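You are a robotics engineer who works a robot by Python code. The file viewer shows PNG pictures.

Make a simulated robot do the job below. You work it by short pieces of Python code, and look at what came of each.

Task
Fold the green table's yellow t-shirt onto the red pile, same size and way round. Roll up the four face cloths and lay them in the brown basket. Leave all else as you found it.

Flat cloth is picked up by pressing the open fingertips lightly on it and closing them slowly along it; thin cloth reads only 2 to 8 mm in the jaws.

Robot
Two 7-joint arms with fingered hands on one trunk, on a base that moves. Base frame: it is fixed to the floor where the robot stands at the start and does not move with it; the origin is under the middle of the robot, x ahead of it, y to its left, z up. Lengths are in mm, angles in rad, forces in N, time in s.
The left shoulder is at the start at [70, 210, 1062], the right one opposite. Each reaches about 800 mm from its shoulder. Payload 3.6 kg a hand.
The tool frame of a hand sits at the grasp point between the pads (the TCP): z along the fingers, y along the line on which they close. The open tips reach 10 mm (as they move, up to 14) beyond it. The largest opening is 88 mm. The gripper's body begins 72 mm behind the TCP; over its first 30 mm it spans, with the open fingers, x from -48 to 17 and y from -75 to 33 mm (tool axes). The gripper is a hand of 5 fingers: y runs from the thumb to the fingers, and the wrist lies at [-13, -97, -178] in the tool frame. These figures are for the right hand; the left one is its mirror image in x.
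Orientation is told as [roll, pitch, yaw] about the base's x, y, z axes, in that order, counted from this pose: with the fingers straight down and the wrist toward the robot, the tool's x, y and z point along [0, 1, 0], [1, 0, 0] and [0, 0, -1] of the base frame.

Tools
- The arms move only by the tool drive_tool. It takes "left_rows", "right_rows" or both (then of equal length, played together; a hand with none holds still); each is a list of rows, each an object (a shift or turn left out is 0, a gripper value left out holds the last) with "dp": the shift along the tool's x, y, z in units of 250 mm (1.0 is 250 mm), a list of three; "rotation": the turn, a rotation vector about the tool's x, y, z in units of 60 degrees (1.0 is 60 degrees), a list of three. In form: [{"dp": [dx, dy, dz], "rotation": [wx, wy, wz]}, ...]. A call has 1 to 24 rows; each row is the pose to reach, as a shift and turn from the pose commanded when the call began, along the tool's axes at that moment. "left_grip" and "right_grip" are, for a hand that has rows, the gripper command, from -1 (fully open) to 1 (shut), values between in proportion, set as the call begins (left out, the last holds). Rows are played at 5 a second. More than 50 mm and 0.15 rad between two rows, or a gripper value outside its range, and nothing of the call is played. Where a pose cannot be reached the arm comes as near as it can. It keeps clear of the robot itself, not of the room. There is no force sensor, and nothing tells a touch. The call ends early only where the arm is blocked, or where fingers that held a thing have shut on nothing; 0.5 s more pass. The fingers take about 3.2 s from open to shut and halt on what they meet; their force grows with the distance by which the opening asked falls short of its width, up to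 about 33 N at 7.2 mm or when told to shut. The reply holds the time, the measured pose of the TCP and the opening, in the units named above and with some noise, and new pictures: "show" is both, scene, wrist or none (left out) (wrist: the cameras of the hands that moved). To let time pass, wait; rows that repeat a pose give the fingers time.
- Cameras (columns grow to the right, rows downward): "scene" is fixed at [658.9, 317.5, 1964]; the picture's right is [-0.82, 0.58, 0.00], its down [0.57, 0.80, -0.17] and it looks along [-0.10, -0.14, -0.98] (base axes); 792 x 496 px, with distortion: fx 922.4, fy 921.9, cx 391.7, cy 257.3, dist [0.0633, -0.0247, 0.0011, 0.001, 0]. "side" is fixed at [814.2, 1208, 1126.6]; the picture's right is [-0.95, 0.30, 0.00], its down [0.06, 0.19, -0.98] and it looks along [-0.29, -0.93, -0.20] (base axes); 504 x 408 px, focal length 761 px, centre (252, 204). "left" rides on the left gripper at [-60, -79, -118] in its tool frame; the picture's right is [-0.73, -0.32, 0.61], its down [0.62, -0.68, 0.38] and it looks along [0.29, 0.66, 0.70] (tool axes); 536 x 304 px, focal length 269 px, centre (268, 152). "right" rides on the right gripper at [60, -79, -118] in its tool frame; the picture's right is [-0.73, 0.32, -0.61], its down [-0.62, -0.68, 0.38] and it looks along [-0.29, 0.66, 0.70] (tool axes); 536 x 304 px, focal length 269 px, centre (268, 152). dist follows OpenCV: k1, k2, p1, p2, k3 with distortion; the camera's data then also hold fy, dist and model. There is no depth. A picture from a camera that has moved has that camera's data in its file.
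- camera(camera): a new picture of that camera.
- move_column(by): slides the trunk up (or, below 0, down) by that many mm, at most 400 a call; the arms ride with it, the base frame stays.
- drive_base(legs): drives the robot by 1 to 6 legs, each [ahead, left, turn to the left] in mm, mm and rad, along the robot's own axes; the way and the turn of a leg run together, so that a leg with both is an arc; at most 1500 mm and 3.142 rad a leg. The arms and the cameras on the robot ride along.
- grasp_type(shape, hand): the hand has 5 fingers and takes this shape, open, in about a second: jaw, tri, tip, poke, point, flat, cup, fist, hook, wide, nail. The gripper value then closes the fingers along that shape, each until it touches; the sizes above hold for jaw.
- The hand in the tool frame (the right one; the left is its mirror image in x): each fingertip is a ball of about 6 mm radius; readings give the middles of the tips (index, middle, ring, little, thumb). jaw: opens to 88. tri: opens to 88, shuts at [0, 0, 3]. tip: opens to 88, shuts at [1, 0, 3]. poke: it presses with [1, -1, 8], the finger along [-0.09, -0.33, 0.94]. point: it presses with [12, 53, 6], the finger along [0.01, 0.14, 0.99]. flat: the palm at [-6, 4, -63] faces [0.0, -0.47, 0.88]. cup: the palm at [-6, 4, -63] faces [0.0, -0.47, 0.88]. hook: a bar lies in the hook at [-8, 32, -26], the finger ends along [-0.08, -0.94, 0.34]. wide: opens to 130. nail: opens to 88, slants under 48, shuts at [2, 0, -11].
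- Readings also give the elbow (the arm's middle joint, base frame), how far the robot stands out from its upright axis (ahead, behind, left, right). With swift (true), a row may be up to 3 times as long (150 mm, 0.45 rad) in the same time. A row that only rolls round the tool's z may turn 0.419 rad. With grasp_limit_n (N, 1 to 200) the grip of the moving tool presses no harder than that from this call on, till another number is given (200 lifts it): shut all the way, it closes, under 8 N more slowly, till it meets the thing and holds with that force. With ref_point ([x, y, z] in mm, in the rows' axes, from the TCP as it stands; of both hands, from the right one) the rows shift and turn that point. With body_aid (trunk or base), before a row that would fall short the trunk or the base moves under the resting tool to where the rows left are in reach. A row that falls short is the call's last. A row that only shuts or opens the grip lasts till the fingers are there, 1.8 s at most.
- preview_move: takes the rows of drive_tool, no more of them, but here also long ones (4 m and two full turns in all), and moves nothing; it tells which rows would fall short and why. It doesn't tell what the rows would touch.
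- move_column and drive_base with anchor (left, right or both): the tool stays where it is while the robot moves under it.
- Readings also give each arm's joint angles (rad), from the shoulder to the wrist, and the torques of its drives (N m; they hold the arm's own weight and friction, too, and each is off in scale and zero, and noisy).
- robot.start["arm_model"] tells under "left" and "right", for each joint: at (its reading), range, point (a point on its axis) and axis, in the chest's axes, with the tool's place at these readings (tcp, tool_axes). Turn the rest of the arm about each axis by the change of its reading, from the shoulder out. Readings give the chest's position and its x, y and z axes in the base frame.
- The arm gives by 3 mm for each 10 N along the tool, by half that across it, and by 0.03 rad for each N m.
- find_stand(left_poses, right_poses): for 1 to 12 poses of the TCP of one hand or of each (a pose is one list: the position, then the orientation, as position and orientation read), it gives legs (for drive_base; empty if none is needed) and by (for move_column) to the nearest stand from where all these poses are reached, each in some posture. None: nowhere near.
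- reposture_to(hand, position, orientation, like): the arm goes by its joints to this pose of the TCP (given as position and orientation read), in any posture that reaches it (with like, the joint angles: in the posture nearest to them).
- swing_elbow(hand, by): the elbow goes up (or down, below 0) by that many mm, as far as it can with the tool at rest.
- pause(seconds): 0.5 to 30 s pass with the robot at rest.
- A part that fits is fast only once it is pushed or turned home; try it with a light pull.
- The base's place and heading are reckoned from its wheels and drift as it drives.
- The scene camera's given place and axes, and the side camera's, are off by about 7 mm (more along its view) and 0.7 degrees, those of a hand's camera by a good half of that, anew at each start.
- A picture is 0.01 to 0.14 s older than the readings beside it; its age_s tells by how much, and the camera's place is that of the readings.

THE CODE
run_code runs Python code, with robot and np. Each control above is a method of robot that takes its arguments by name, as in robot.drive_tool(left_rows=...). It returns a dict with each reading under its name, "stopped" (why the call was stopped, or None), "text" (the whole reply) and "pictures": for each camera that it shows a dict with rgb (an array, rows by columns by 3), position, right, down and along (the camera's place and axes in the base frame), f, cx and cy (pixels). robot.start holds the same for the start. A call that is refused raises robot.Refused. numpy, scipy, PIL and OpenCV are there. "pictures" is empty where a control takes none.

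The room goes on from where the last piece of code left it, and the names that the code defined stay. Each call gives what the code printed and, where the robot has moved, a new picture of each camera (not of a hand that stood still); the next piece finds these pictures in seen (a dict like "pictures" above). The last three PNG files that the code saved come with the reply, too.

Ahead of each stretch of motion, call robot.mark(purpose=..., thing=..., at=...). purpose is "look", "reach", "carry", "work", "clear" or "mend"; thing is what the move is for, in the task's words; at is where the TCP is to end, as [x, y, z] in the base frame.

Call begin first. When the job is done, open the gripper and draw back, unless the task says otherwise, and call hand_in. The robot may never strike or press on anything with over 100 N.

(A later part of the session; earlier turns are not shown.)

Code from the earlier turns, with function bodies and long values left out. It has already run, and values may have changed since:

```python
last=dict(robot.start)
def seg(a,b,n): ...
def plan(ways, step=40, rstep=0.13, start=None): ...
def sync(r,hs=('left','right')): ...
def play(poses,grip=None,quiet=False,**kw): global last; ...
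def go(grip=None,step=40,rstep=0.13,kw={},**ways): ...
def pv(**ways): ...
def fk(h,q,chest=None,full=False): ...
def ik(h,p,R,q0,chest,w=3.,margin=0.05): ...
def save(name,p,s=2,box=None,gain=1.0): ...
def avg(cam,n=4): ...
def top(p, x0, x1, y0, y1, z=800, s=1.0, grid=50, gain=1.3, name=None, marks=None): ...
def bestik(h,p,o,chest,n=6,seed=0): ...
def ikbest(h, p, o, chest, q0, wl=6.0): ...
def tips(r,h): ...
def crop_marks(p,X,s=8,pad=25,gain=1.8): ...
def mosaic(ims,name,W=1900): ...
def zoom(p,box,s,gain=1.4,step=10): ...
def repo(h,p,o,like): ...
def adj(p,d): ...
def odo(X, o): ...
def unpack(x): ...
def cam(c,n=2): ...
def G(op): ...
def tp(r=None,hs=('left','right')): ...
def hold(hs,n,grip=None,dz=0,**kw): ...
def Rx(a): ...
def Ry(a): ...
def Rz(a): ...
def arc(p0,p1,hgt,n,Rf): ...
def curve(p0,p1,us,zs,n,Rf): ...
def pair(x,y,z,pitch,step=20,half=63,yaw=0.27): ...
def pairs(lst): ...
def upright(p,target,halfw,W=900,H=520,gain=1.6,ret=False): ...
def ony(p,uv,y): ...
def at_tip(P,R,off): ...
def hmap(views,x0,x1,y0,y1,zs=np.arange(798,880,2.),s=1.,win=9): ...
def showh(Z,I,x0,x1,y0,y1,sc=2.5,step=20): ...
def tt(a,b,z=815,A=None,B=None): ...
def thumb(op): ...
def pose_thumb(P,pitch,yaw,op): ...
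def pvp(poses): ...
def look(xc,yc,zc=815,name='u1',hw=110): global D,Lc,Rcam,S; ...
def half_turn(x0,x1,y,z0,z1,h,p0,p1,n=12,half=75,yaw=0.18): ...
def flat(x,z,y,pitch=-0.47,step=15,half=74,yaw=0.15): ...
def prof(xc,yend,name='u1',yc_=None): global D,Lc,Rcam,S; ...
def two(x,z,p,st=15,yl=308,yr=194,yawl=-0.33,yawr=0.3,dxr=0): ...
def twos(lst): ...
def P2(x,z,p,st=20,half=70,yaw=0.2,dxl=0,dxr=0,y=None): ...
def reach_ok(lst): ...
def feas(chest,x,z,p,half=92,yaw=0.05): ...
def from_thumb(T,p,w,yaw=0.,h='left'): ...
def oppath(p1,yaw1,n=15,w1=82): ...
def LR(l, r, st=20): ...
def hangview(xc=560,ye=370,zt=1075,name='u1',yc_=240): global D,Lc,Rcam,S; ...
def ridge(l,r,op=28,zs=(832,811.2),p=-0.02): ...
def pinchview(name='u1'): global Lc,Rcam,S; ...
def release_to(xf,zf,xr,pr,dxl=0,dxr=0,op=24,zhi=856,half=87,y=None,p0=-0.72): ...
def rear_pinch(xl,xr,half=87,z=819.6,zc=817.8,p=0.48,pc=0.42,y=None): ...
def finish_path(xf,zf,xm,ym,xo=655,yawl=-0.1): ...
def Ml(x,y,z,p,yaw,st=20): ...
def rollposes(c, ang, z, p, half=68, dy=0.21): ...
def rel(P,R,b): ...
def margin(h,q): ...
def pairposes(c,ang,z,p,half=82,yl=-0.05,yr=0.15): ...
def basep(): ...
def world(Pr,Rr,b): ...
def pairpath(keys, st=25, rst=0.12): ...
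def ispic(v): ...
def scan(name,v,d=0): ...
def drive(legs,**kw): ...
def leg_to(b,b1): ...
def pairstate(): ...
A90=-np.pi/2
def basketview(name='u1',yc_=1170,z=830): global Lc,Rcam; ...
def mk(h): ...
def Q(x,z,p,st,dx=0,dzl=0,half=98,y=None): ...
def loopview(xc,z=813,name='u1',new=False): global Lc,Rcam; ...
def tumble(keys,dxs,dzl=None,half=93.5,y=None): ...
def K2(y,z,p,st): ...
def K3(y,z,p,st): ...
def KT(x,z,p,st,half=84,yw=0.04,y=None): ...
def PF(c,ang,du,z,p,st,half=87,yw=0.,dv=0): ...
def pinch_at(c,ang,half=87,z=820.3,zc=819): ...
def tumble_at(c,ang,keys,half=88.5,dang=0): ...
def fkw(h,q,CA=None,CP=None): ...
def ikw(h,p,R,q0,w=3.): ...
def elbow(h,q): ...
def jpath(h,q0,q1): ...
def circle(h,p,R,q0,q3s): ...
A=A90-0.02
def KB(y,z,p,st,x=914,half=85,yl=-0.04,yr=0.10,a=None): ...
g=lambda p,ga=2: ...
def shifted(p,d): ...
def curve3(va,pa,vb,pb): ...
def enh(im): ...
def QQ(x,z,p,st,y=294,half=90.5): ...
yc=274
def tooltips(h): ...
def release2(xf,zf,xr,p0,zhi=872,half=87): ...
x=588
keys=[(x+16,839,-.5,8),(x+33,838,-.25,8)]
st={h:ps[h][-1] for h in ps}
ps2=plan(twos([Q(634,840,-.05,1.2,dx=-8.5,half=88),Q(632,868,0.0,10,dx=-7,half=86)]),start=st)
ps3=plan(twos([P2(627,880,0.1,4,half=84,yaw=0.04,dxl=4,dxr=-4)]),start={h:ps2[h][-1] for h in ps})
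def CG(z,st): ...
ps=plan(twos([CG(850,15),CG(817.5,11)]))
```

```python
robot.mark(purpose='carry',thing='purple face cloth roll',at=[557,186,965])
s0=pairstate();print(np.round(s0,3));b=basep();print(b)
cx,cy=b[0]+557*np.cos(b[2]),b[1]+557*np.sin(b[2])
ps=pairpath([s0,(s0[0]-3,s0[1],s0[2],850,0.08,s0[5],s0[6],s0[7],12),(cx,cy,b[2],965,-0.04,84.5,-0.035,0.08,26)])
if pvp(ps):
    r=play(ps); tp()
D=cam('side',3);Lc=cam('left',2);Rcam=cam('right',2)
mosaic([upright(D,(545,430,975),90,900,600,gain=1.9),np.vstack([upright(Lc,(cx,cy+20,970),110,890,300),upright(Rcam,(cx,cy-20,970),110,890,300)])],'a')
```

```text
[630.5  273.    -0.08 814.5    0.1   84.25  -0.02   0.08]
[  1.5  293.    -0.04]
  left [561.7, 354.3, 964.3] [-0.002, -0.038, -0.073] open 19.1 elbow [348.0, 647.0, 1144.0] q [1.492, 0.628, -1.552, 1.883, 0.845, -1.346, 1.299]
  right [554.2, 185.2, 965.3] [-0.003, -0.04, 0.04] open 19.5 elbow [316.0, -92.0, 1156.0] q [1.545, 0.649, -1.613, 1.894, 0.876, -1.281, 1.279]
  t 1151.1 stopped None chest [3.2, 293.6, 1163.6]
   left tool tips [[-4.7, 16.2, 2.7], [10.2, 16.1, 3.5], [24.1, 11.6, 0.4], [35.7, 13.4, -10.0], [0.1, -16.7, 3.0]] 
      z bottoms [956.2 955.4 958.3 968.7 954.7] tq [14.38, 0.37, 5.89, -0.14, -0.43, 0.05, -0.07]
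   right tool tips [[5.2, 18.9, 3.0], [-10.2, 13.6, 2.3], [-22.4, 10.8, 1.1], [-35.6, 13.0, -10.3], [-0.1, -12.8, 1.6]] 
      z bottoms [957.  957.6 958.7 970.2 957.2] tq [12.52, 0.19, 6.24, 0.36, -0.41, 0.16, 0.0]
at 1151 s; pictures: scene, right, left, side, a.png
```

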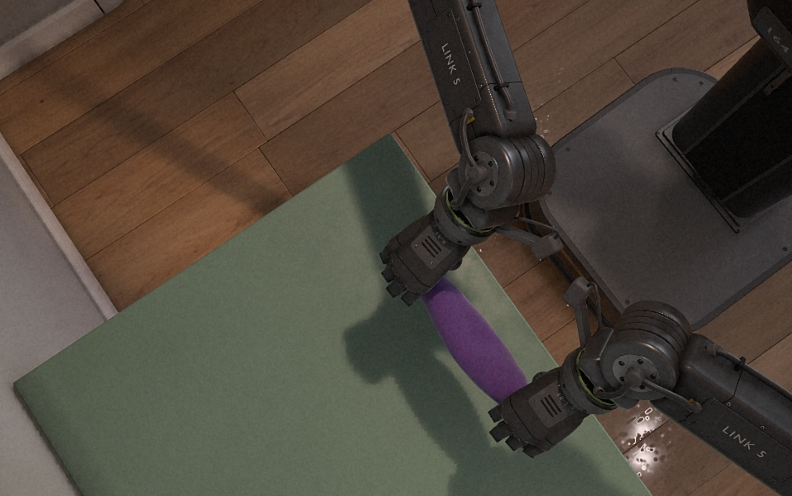

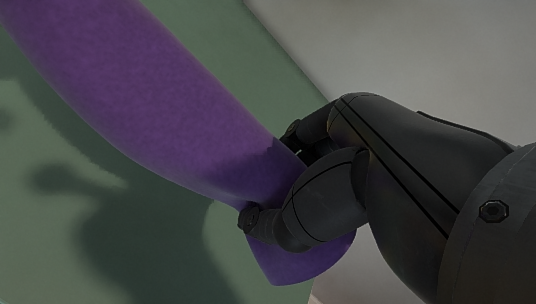

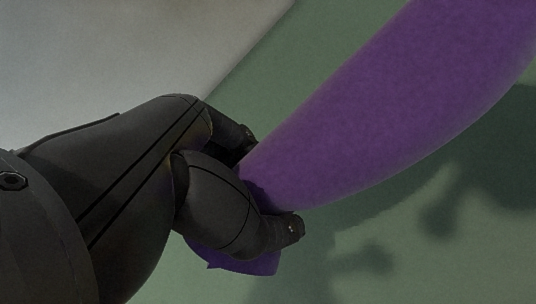

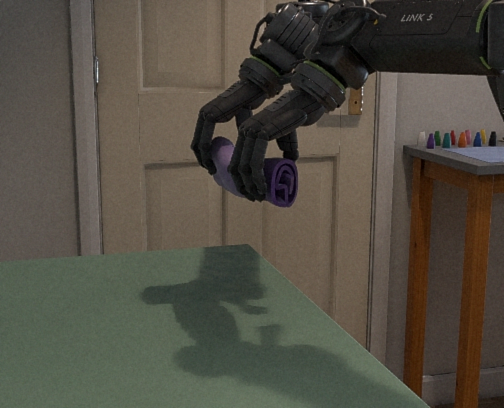

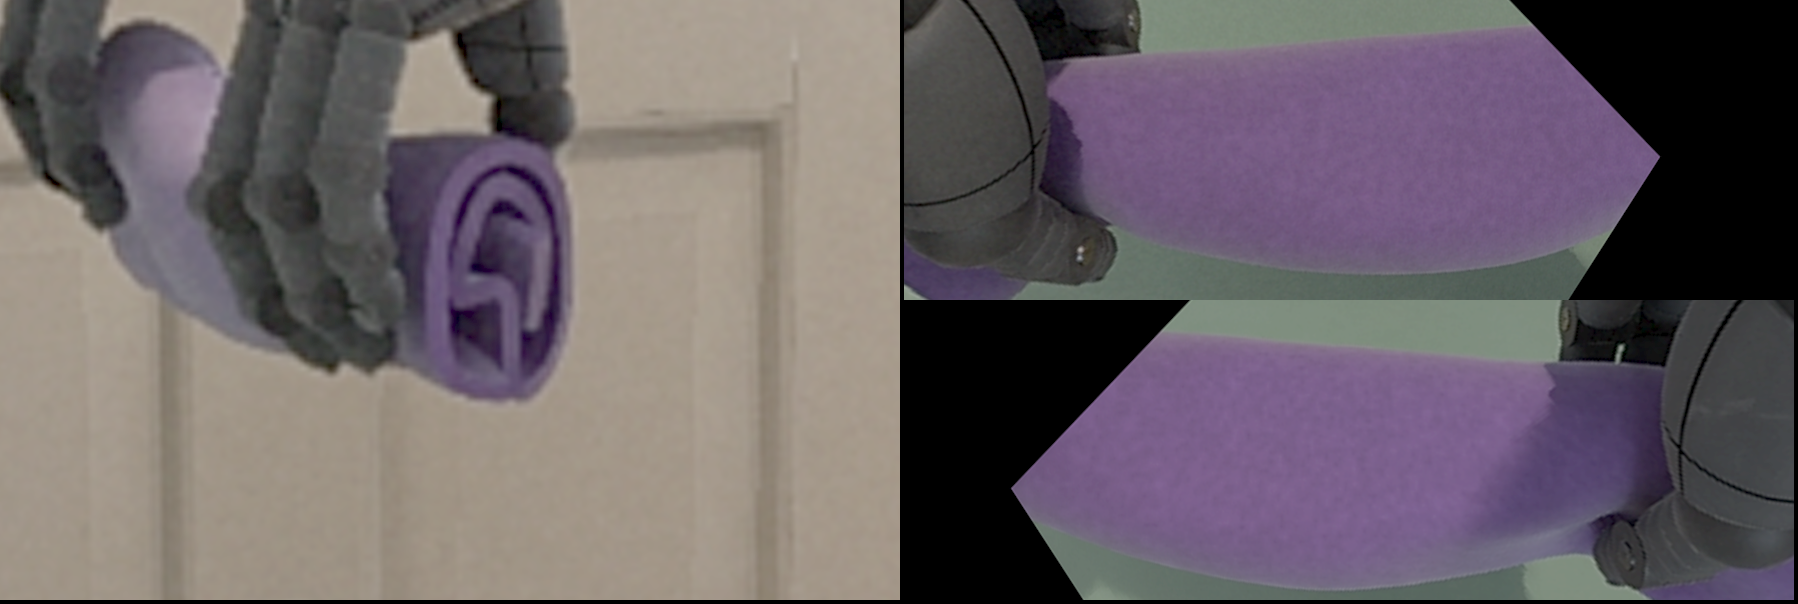

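```python
robot.mark(purpose='carry',thing='purple face cloth roll',at=[780,1080,965])
b=basep();b1=(155,1068,-0.04);b2=(368,1118,-0.04);b3=(408,1498,-0.71)
r=drive([leg_to(b,b1),leg_to(b1,b2),leg_to(b2,b3)])
print(np.round(pairstate(),3)); tp()
Lc=cam('left',3);Rcam=cam('right',3)
mosaic([top(Lc,700,1100,960,1380,858,2,gain=1.8,grid=20),top(Rcam,700,1100,960,1380,858,2,gain=1.8,grid=20)],'a')
```

```text
base [347.1, 1316.5, -0.347] stopped stopped in leg 3: the robot was blocked (the scanner: something stands in the base's way); the commanded pose is now the measured one t 1162.6
[ 875.25 1124.25   -0.35  964.65   -0.04   84.35   -0.03    0.09]
   left tool tips [[-4.7, 16.2, 2.7], [10.2, 16.1, 3.5], [23.9, 10.7, 1.2], [35.7, 13.4, -10.0], [-1.1, -14.9, 2.3]] 
      z bottoms [956.2 955.5 957.6 969.  955.4] tq [13.99, 0.58, 5.57, -0.19, -0.53, 0.14, -0.04]
   right tool tips [[5.2, 18.9, 3.0], [-10.2, 13.6, 2.3], [-22.4, 10.8, 1.1], [-35.6, 13.0, -10.3], [0.1, -13.6, 1.8]] 
      z bottoms [956.7 957.2 958.4 969.9 956.7] tq [12.19, 0.54, 6.26, 0.08, -0.49, 0.14, 0.03]
at 1163 s; pictures: scene, right, left, side, a.png
```

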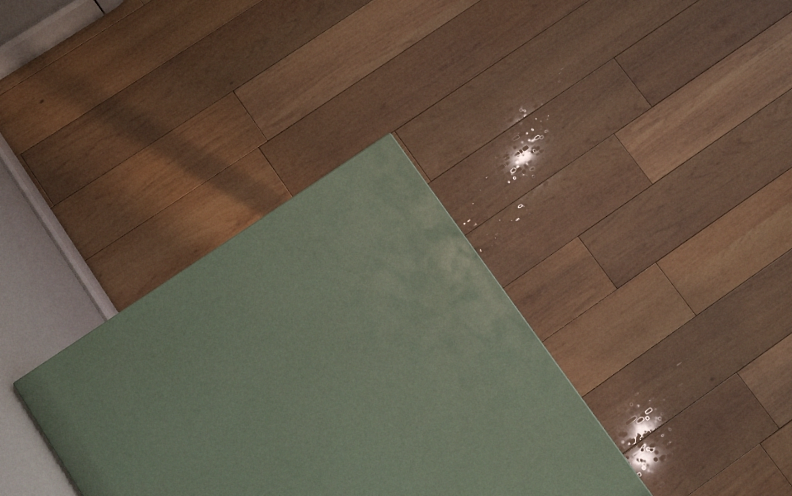

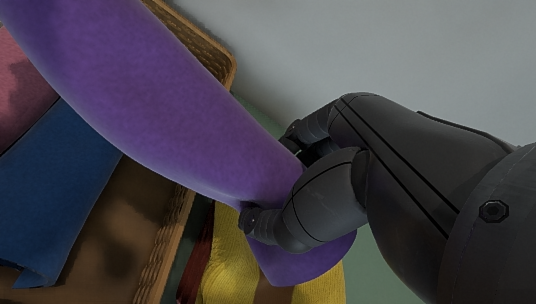

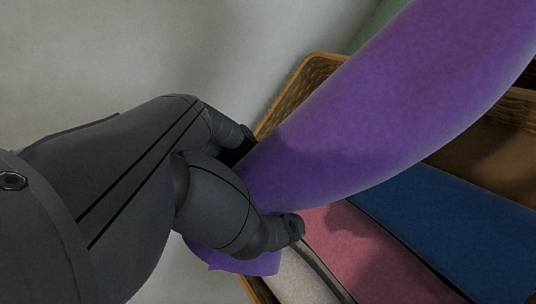

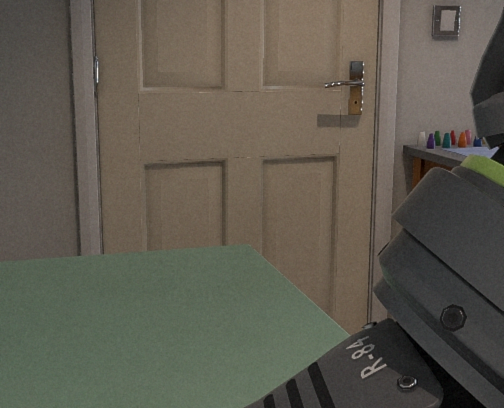

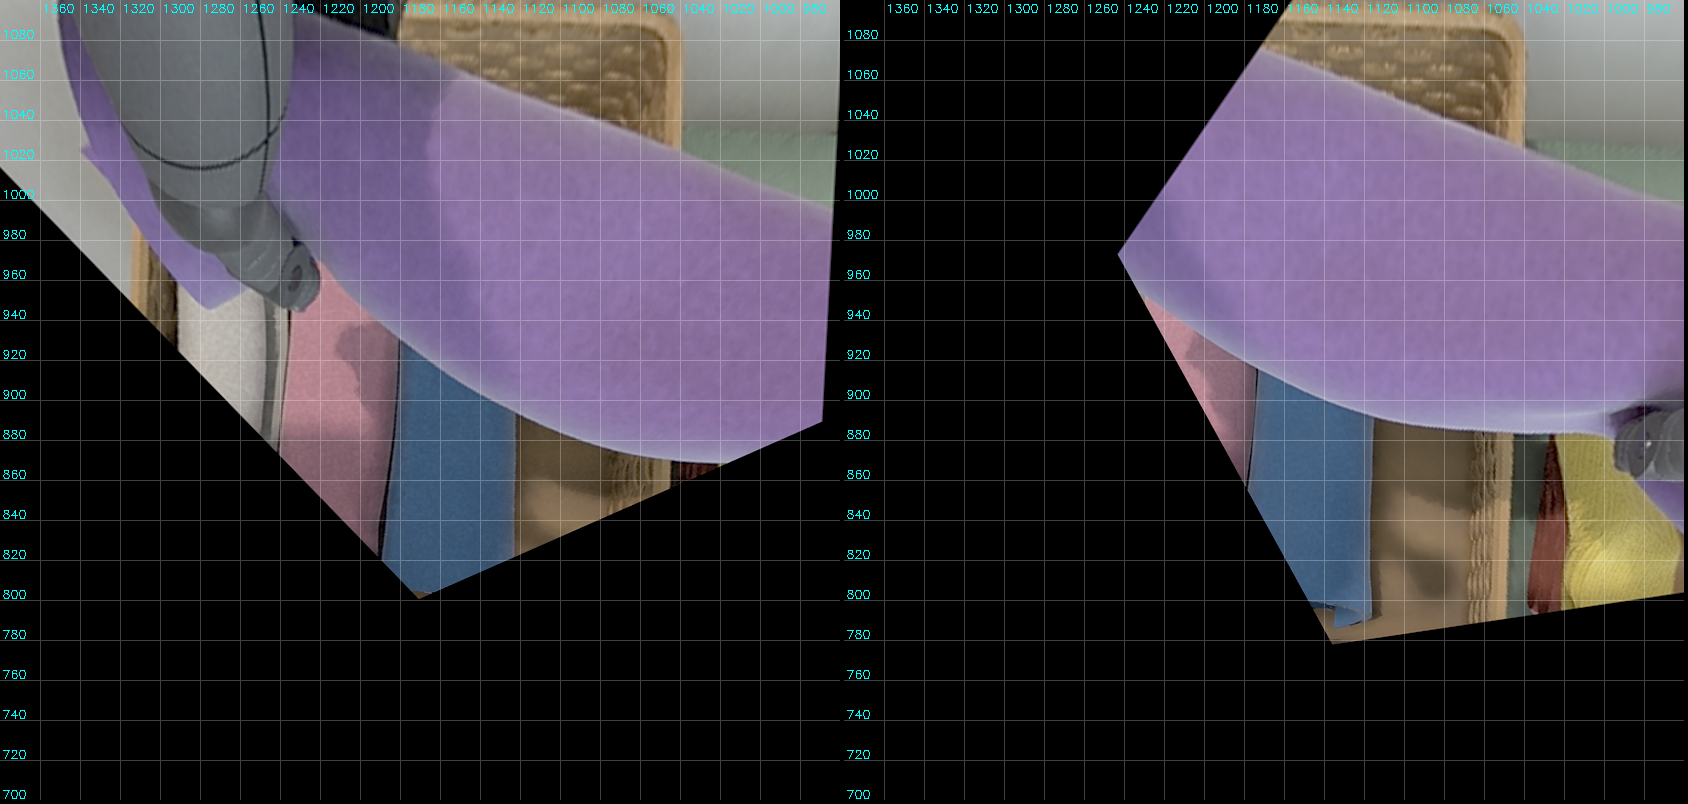

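```python
print(r['text'])
b=basep();b1=(390,1330,-0.37);b2=(420,1488,-0.71)
r=drive([leg_to(b,b1),leg_to(b1,b2)])
print(np.round(pairstate(),3))
Lc=cam('left',3);Rcam=cam('right',3)
mosaic([top(Lc,700,1100,960,1380,858,2,gain=1.8,grid=20),top(Rcam,700,1100,960,1380,858,2,gain=1.8,grid=20)],'a')
```

```text
t: 1162.6
left_position: [904.4, 1203.4, 964.3]
left_orientation: [0.004, -0.04, -0.38]
left_opening: 19.1
left_shape: jaw
left_fingertips: [[-4.7, 16.2, 2.7], [10.2, 16.1, 3.5], [23.9, 10.7, 1.2], [35.7, 13.4, -10.0], [-1.1, -14.9, 2.3]]
left_joint angles: [1.492, 0.625, -1.552, 1.883, 0.841, -1.351, 1.299]
left_joint torques: [13.99, 0.58, 5.57, -0.19, -0.53, 0.14, -0.04]
left_elbow: [789.0, 1546.0, 1144.0]
right_position: [846.1, 1045.1, 965.0]
right_orientation: [-0.002, -0.038, -0.265]
right_opening: 19.5
right_shape: jaw
right_fingertips: [[5.2, 18.9, 3.0], [-10.2, 13.6, 2.3], [-22.4, 10.8, 1.1], [-35.6, 13.0, -10.3], [0.1, -13.6, 1.8]]
right_joint angles: [1.545, 0.649, -1.611, 1.894, 0.878, -1.283, 1.278]
right_joint torques: [12.19, 0.54, 6.26, 0.08, -0.49, 0.14, 0.03]
right_elbow: [536.0, 852.0, 1156.0]
trunk travel left (down, up): [-700.0, 240.0]
robot x, y, heading: [347.1, 1316.5, -0.347]
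stands out: [610.0, 270.0, 430.0, 430.0]
chest position: [353.6, 1314.0, 1163.6]
chest axes: [[0.9407, -0.3391, -0.0033], [0.3391, 0.9407, 0.0], [0.0031, -0.0012, 1.0]]
stopped in leg 3: the robot was blocked (the scanner: something stands in the base's way); the commanded pose is now the measured one
base [427.5, 1487.3, -0.692] stopped None t 1165.2
[ 852.3  1126.65   -0.7   964.5    -0.04   84.35   -0.03    0.09]
at 1165 s; pictures: scene, right, left, side, a.png
```

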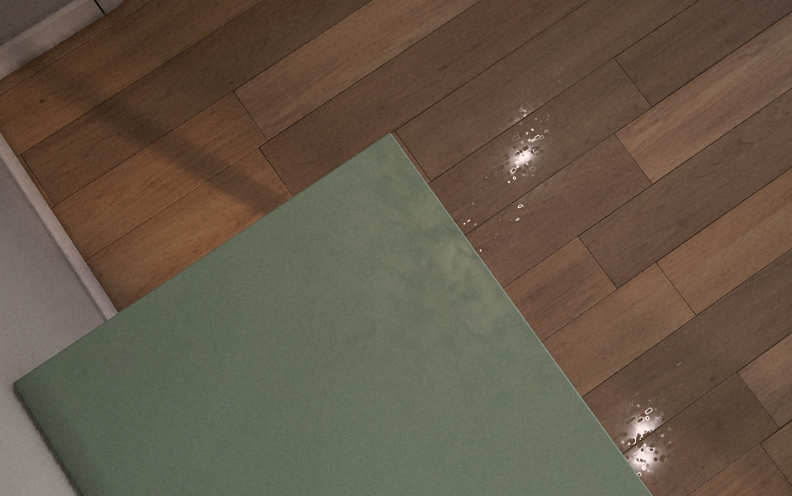

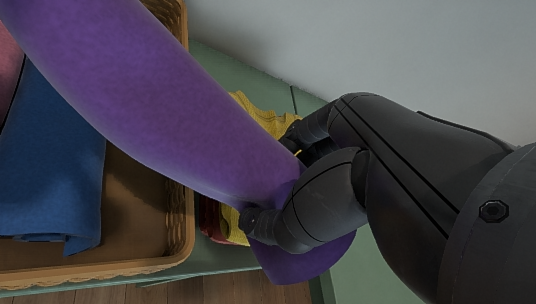

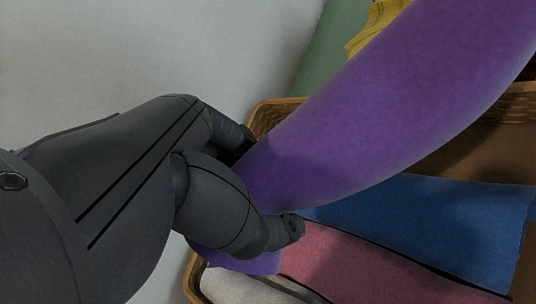

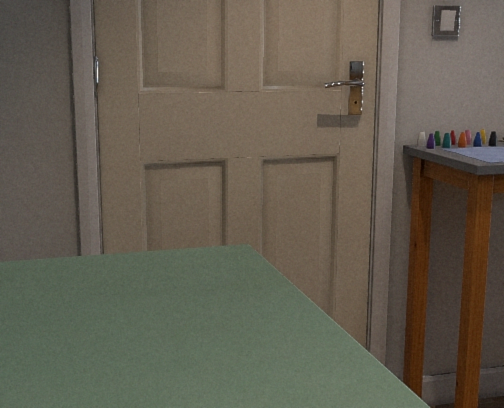

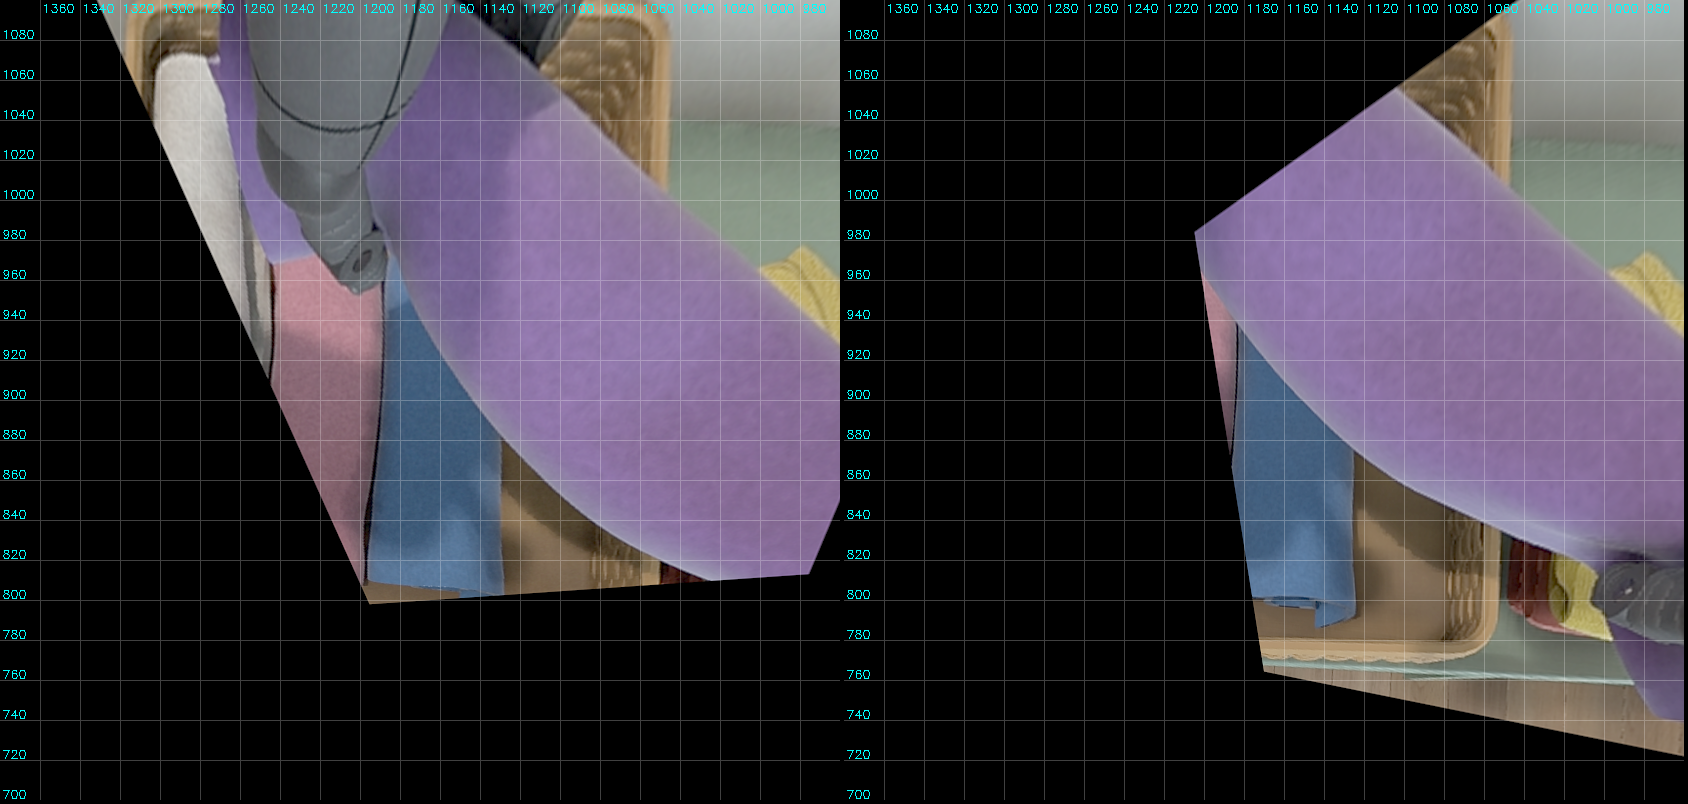

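```python
print(A90,A)
robot.mark(purpose='carry',thing='purple face cloth roll',at=[850,1120,915])
A=-np.pi/2-0.028
s0=pairstate()
def KB(y,z,p,st,x=935,half=84.5,yl=-0.035,yr=0.085,a=None): return (x,y,A if a is None else a,z,p,half,yl,yr,st)
ps=pairpath([s0,(898,1135,-1.15,955,-0.04,84.5,-0.035,0.085,25),KB(1112,915,0.0,22)])
if pvp(ps):
    r=play(ps); tp()
Lc=cam('left',3);Rcam=cam('right',3)
mosaic([top(Lc,740,1120,1000,1340,858,2.4,gain=1.8,grid=20,marks=mk('left')),top(Rcam,740,1120,1000,1340,858,2.4,gain=1.8,grid=20,marks=mk('right'))],'a')
```

```text
-1.5707963267948966 -1.5907963267948966
  left [1019.7, 1109.1, 915.9] [-0.002, -0.002, -1.635] open 19.1 elbow [876.0, 1452.0, 1117.0] q [1.403, 0.269, -1.407, 0.677, 1.761, -0.977, -0.67]
  right [850.3, 1115.0, 915.4] [0.002, -0.004, -1.513] open 19.5 elbow [590.0, 1107.0, 1228.0] q [1.84, -0.007, -2.169, 1.403, 1.405, -1.412, 2.241]
  t 1168.2 stopped None chest [427.0, 1482.8, 1162.9]
   left tool tips [[-4.7, 16.2, 2.7], [10.2, 16.1, 3.5], [23.9, 10.7, 1.2], [35.7, 13.4, -10.0], [-1.1, -14.9, 2.3]] 
      z bottoms [907.2 906.4 908.7 919.9 907.6] tq [18.2, 0.89, 3.43, 0.85, 0.18, 0.44, -0.02]
   right tool tips [[5.2, 18.9, 3.0], [-10.2, 13.6, 2.3], [-22.4, 10.8, 1.1], [-35.6, 13.0, -10.3], [0.1, -13.6, 1.8]] 
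      z bottoms [906.5 907.1 908.3 919.7 907.5] tq [13.93, 1.68, 4.17, -1.99, -0.47, -0.32, 0.06]
at 1168 s; pictures: scene, right, left, side, a.png
```

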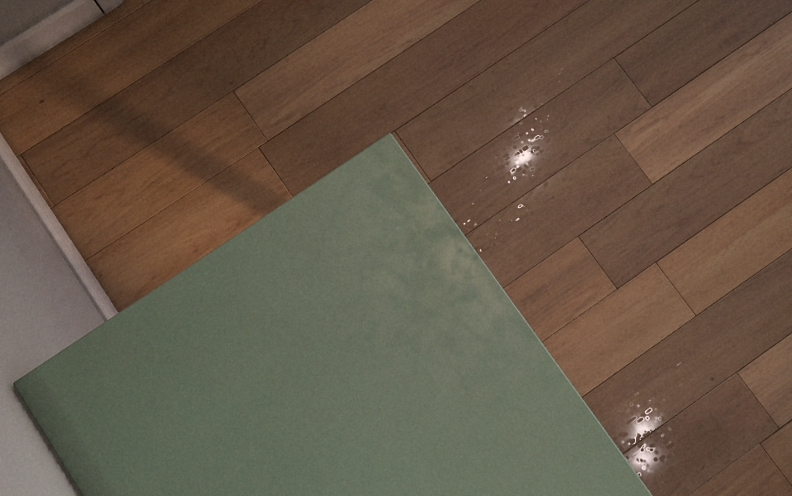

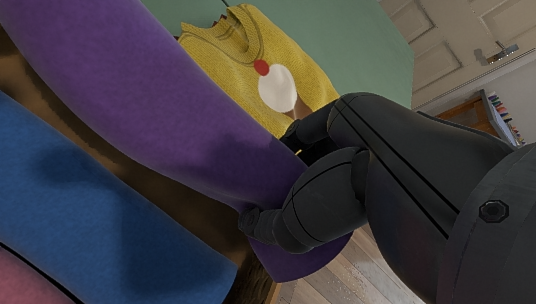

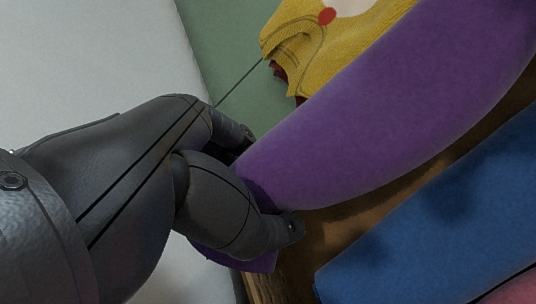

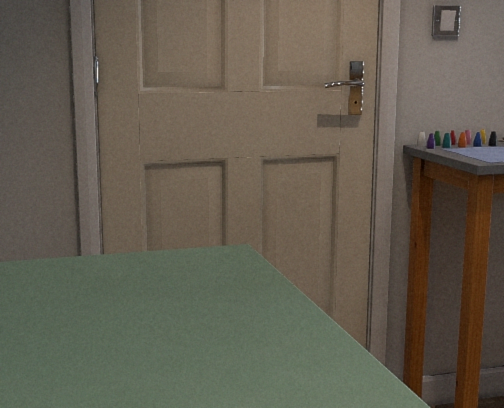

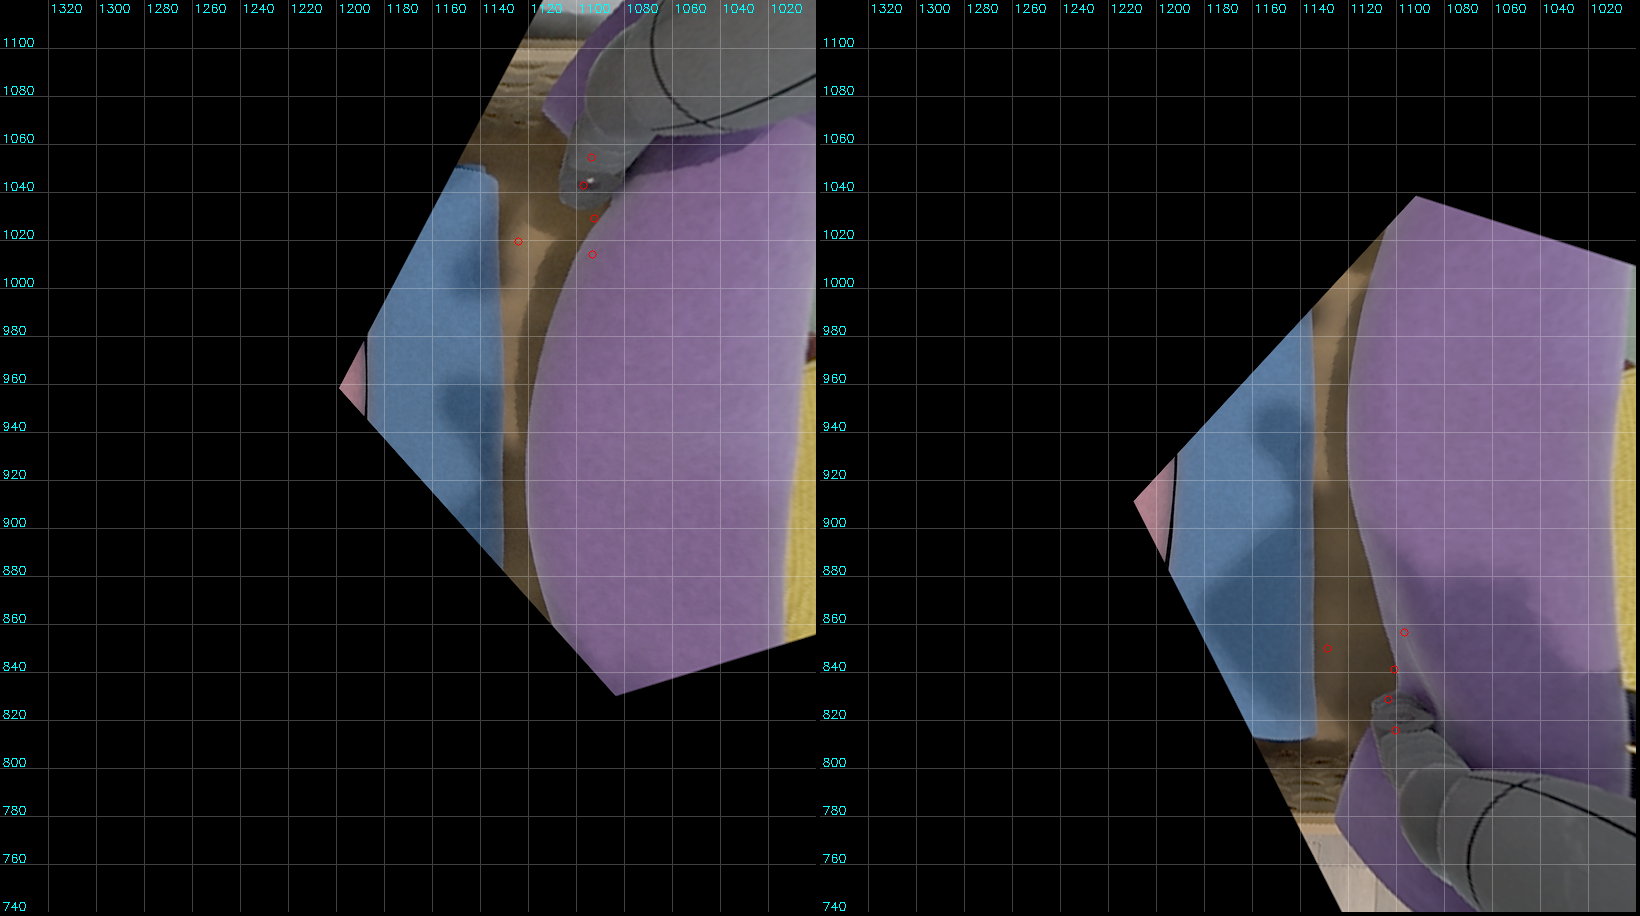

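```python
robot.mark(purpose='carry',thing='purple face cloth roll',at=[851,1097,820])
s0=pairstate()
ps=pairpath([s0,KB(1101,878,-0.04,14,x=936),KB(1098,845,-0.05,11,x=936),KB(1097,826,-0.05,7,x=936),KB(1094,820.5,-0.05,4,x=936)])
if pvp(ps):
    r=play(ps); tp()
Lc=cam('left',3);Rcam=cam('right',3)
mosaic([upright(Lc,(975,1100,830),120,930,560,gain=2.2),upright(Rcam,(895,1100,830),120,930,560,gain=2.2)],'a')
```

```text
['left hand would fall short: row 7, 8, 9, 10, 11, 12 (row 7: the arm is stretched; short by 4.0 mm and 0.0 rad; the last pose is in reach with the trunk moved by -50.0 mm; with body_aid the robot looks for a place from which the rows are in reach)']
at 1168 s; pictures: scene, side, a.png
```

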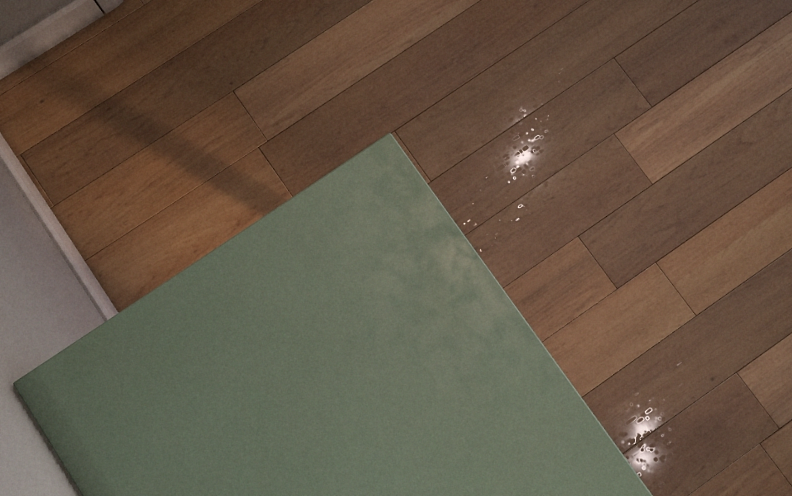

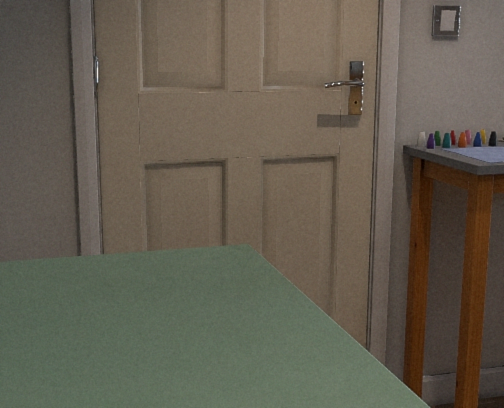

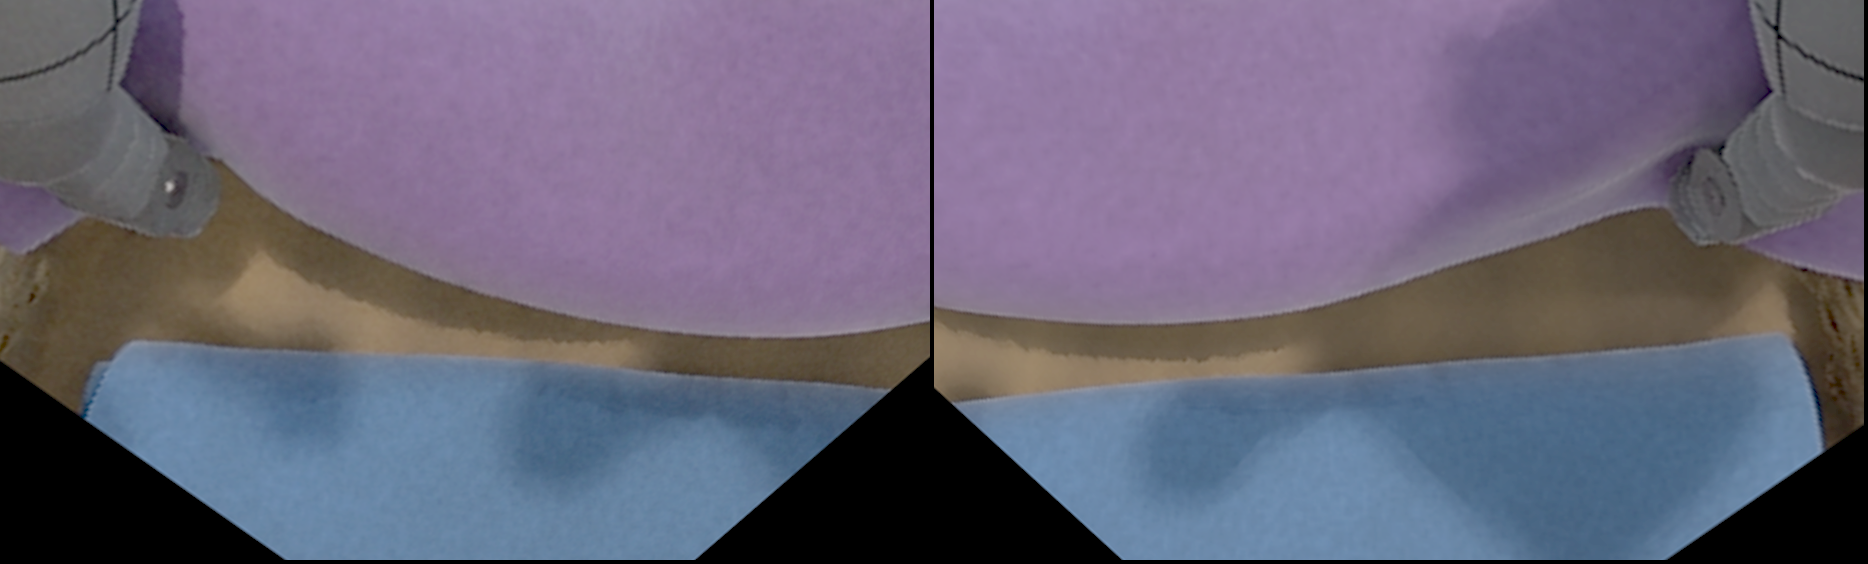

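```python
r=robot.move_column(by=-42);last.update(r);sync(r);print(r['stopped'],r['chest position'])
s0=pairstate();print(np.round(s0,3))
ps=pairpath([s0,KB(1100,858,-0.04,10,x=936),KB(1098,843,-0.05,8,x=936),KB(1097,826,-0.05,6,x=936),KB(1094,820.5,-0.05,4,x=936)])
if pvp(ps):
    r=play(ps); tp()
Lc=cam('left',3);Rcam=cam('right',3)
mosaic([upright(Lc,(975,1100,830),120,930,560,gain=2.2),upright(Rcam,(895,1100,830),120,930,560,gain=2.2)],'a')
```

```text
None [426.7, 1483.0, 1121.2]
[ 935.15 1112.15   -1.6   873.75   -0.     84.68   -0.04    0.08]
  left [1020.8, 1091.0, 820.2] [0.003, -0.049, -1.634] open 18.7 elbow [826.0, 1391.0, 1059.0] q [1.337, 0.007, -1.3, 0.157, 1.868, -0.941, -1.045]
  right [850.9, 1097.2, 820.8] [-0.005, -0.047, -1.513] open 19.5 elbow [597.0, 1106.0, 1143.0] q [1.693, -0.017, -2.194, 1.312, 1.267, -1.4, 2.251]
  t 1171.7 stopped None chest [426.2, 1483.1, 1121.9]
   left tool tips [[-4.7, 16.2, 2.7], [10.3, 15.5, 2.6], [23.9, 10.7, 1.2], [35.5, 12.2, -10.2], [-1.1, -14.9, 2.3]] 
      z bottoms [812.3 812.4 813.6 825.1 811.2] tq [17.98, -0.73, 1.1, 1.15, 0.5, 0.26, -0.08]
   right tool tips [[5.2, 18.9, 3.0], [-9.8, 12.6, 2.4], [-22.4, 10.8, 1.1], [-35.6, 13.0, -10.3], [0.1, -13.6, 1.8]] 
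      z bottoms [812.7 813.  814.3 825.9 812.4] tq [13.29, 0.97, 2.95, -1.76, -0.32, -0.4, 0.07]
at 1172 s; pictures: scene, right, left, side, a.png
```

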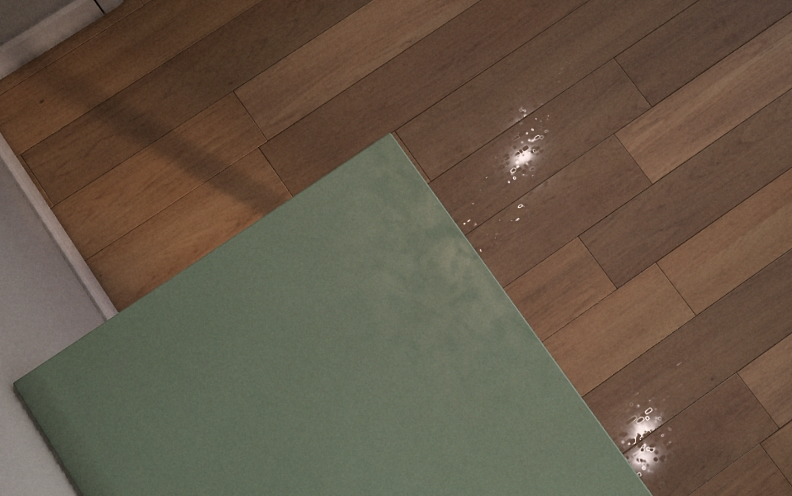

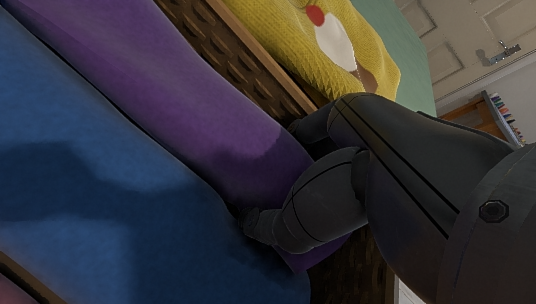

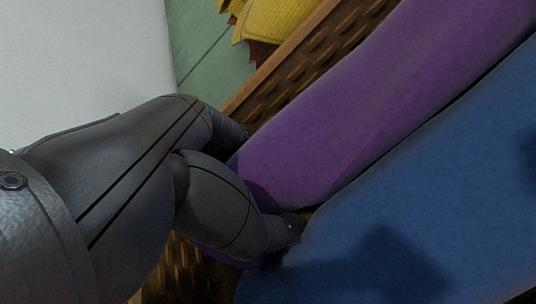

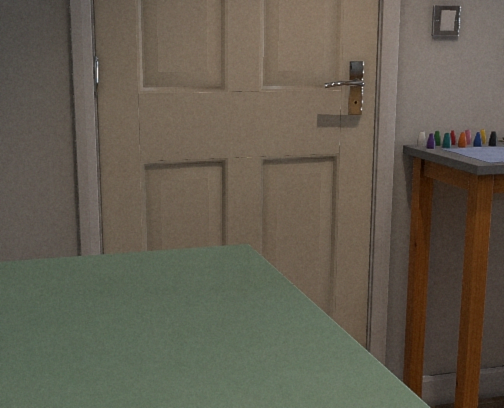

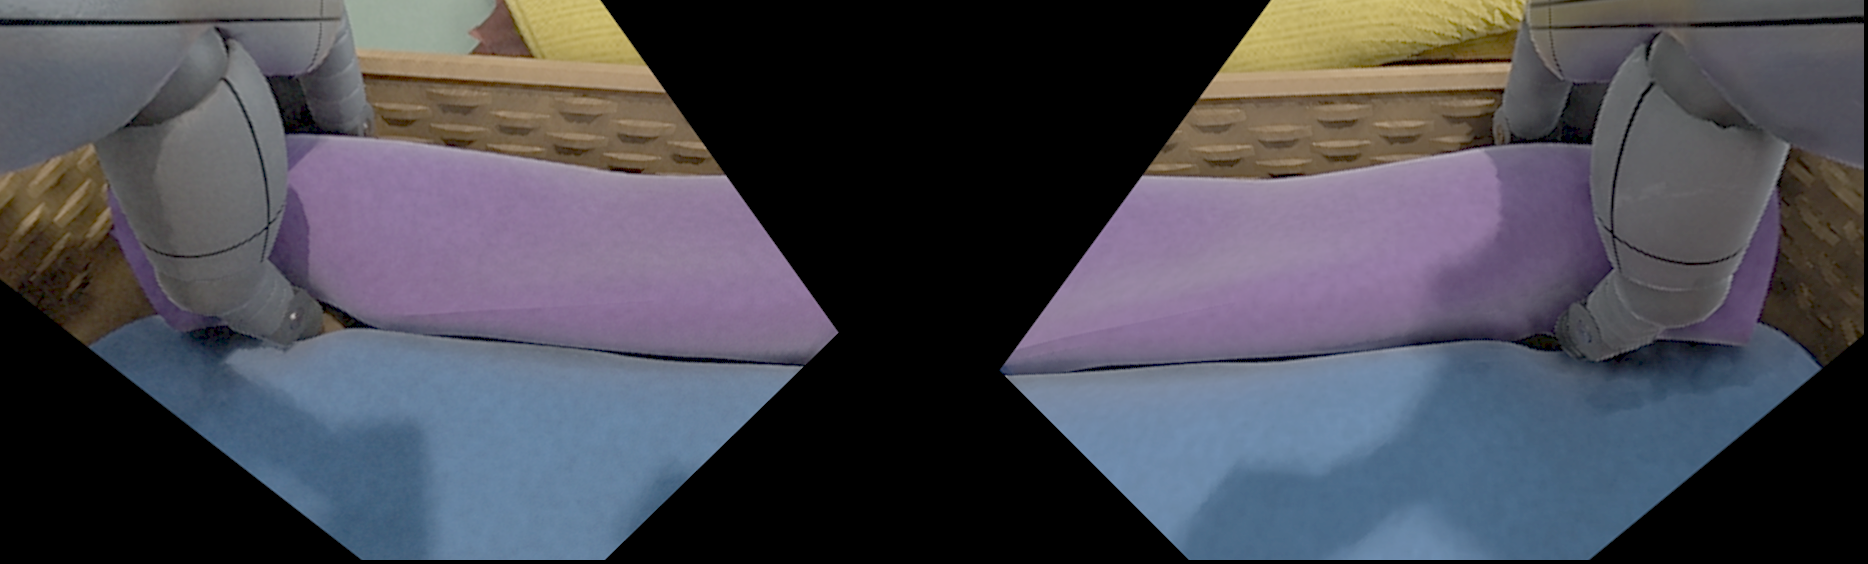

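```python
robot.mark(purpose='clear',thing='purple face cloth roll',at=[851,1115,920])
s0=pairstate()
ps1=pairpath([s0,KB(1104,826,-0.06,2.4,x=936)])
if pvp(ps1):
    play(ps1,{'left':G(50),'right':G(50)},quiet=True); tp()
    s1=pairstate()
    ps2=pairpath([s1,KB(1107,845,-0.08,5,x=936),KB(1108,875,-0.08,8,x=936),KB(1112,925,0.0,18,x=936)])
    if pvp(ps2):
        play(ps2,{'left':G(60),'right':G(60)})
Lc=cam('left',3);Rcam=cam('right',3)
mosaic([top(Lc,760,1110,1020,1280,835,2.6,gain=2.0,grid=20),top(Rcam,760,1110,1020,1280,835,2.6,gain=2.0,grid=20)],'a')
```

```text
left tool tips [[-4.8, 27.3, 4.4], [9.5, 29.8, 3.0], [22.9, 26.5, -0.1], [36.2, 28.1, -10.8], [0.2, -25.9, 2.0]] 
      z bottoms [816.8 818.4 821.4 832.2 816.1] tq [17.56, 0.12, 3.06, 0.47, 0.36, 0.28, -0.06]
   right tool tips [[5.4, 30.4, 3.3], [-10.5, 32.0, 4.2], [-22.5, 31.3, 0.3], [-36.2, 33.1, -10.2], [-0.3, -31.8, 2.9]] 
      z bottoms [817.9 817.3 821.3 832.  815.2] tq [13.74, 0.29, 3.93, -1.67, -0.37, -0.22, 0.0]
  left [1019.8, 1109.9, 925.4] [0.0, 0.002, -1.632] open 58.1 elbow [882.0, 1457.0, 1100.0] q [1.484, 0.295, -1.398, 0.733, 1.747, -1.051, -0.597]
  right [851.6, 1114.3, 923.9] [-0.005, 0.005, -1.512] open 61.6 elbow [583.0, 1117.0, 1228.0] q [1.977, -0.017, -2.192, 1.412, 1.546, -1.4, 2.169]
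  t 1176.3 stopped None chest [426.7, 1483.0, 1121.9]
at 1176 s; pictures: scene, right, left, side, a.png
```

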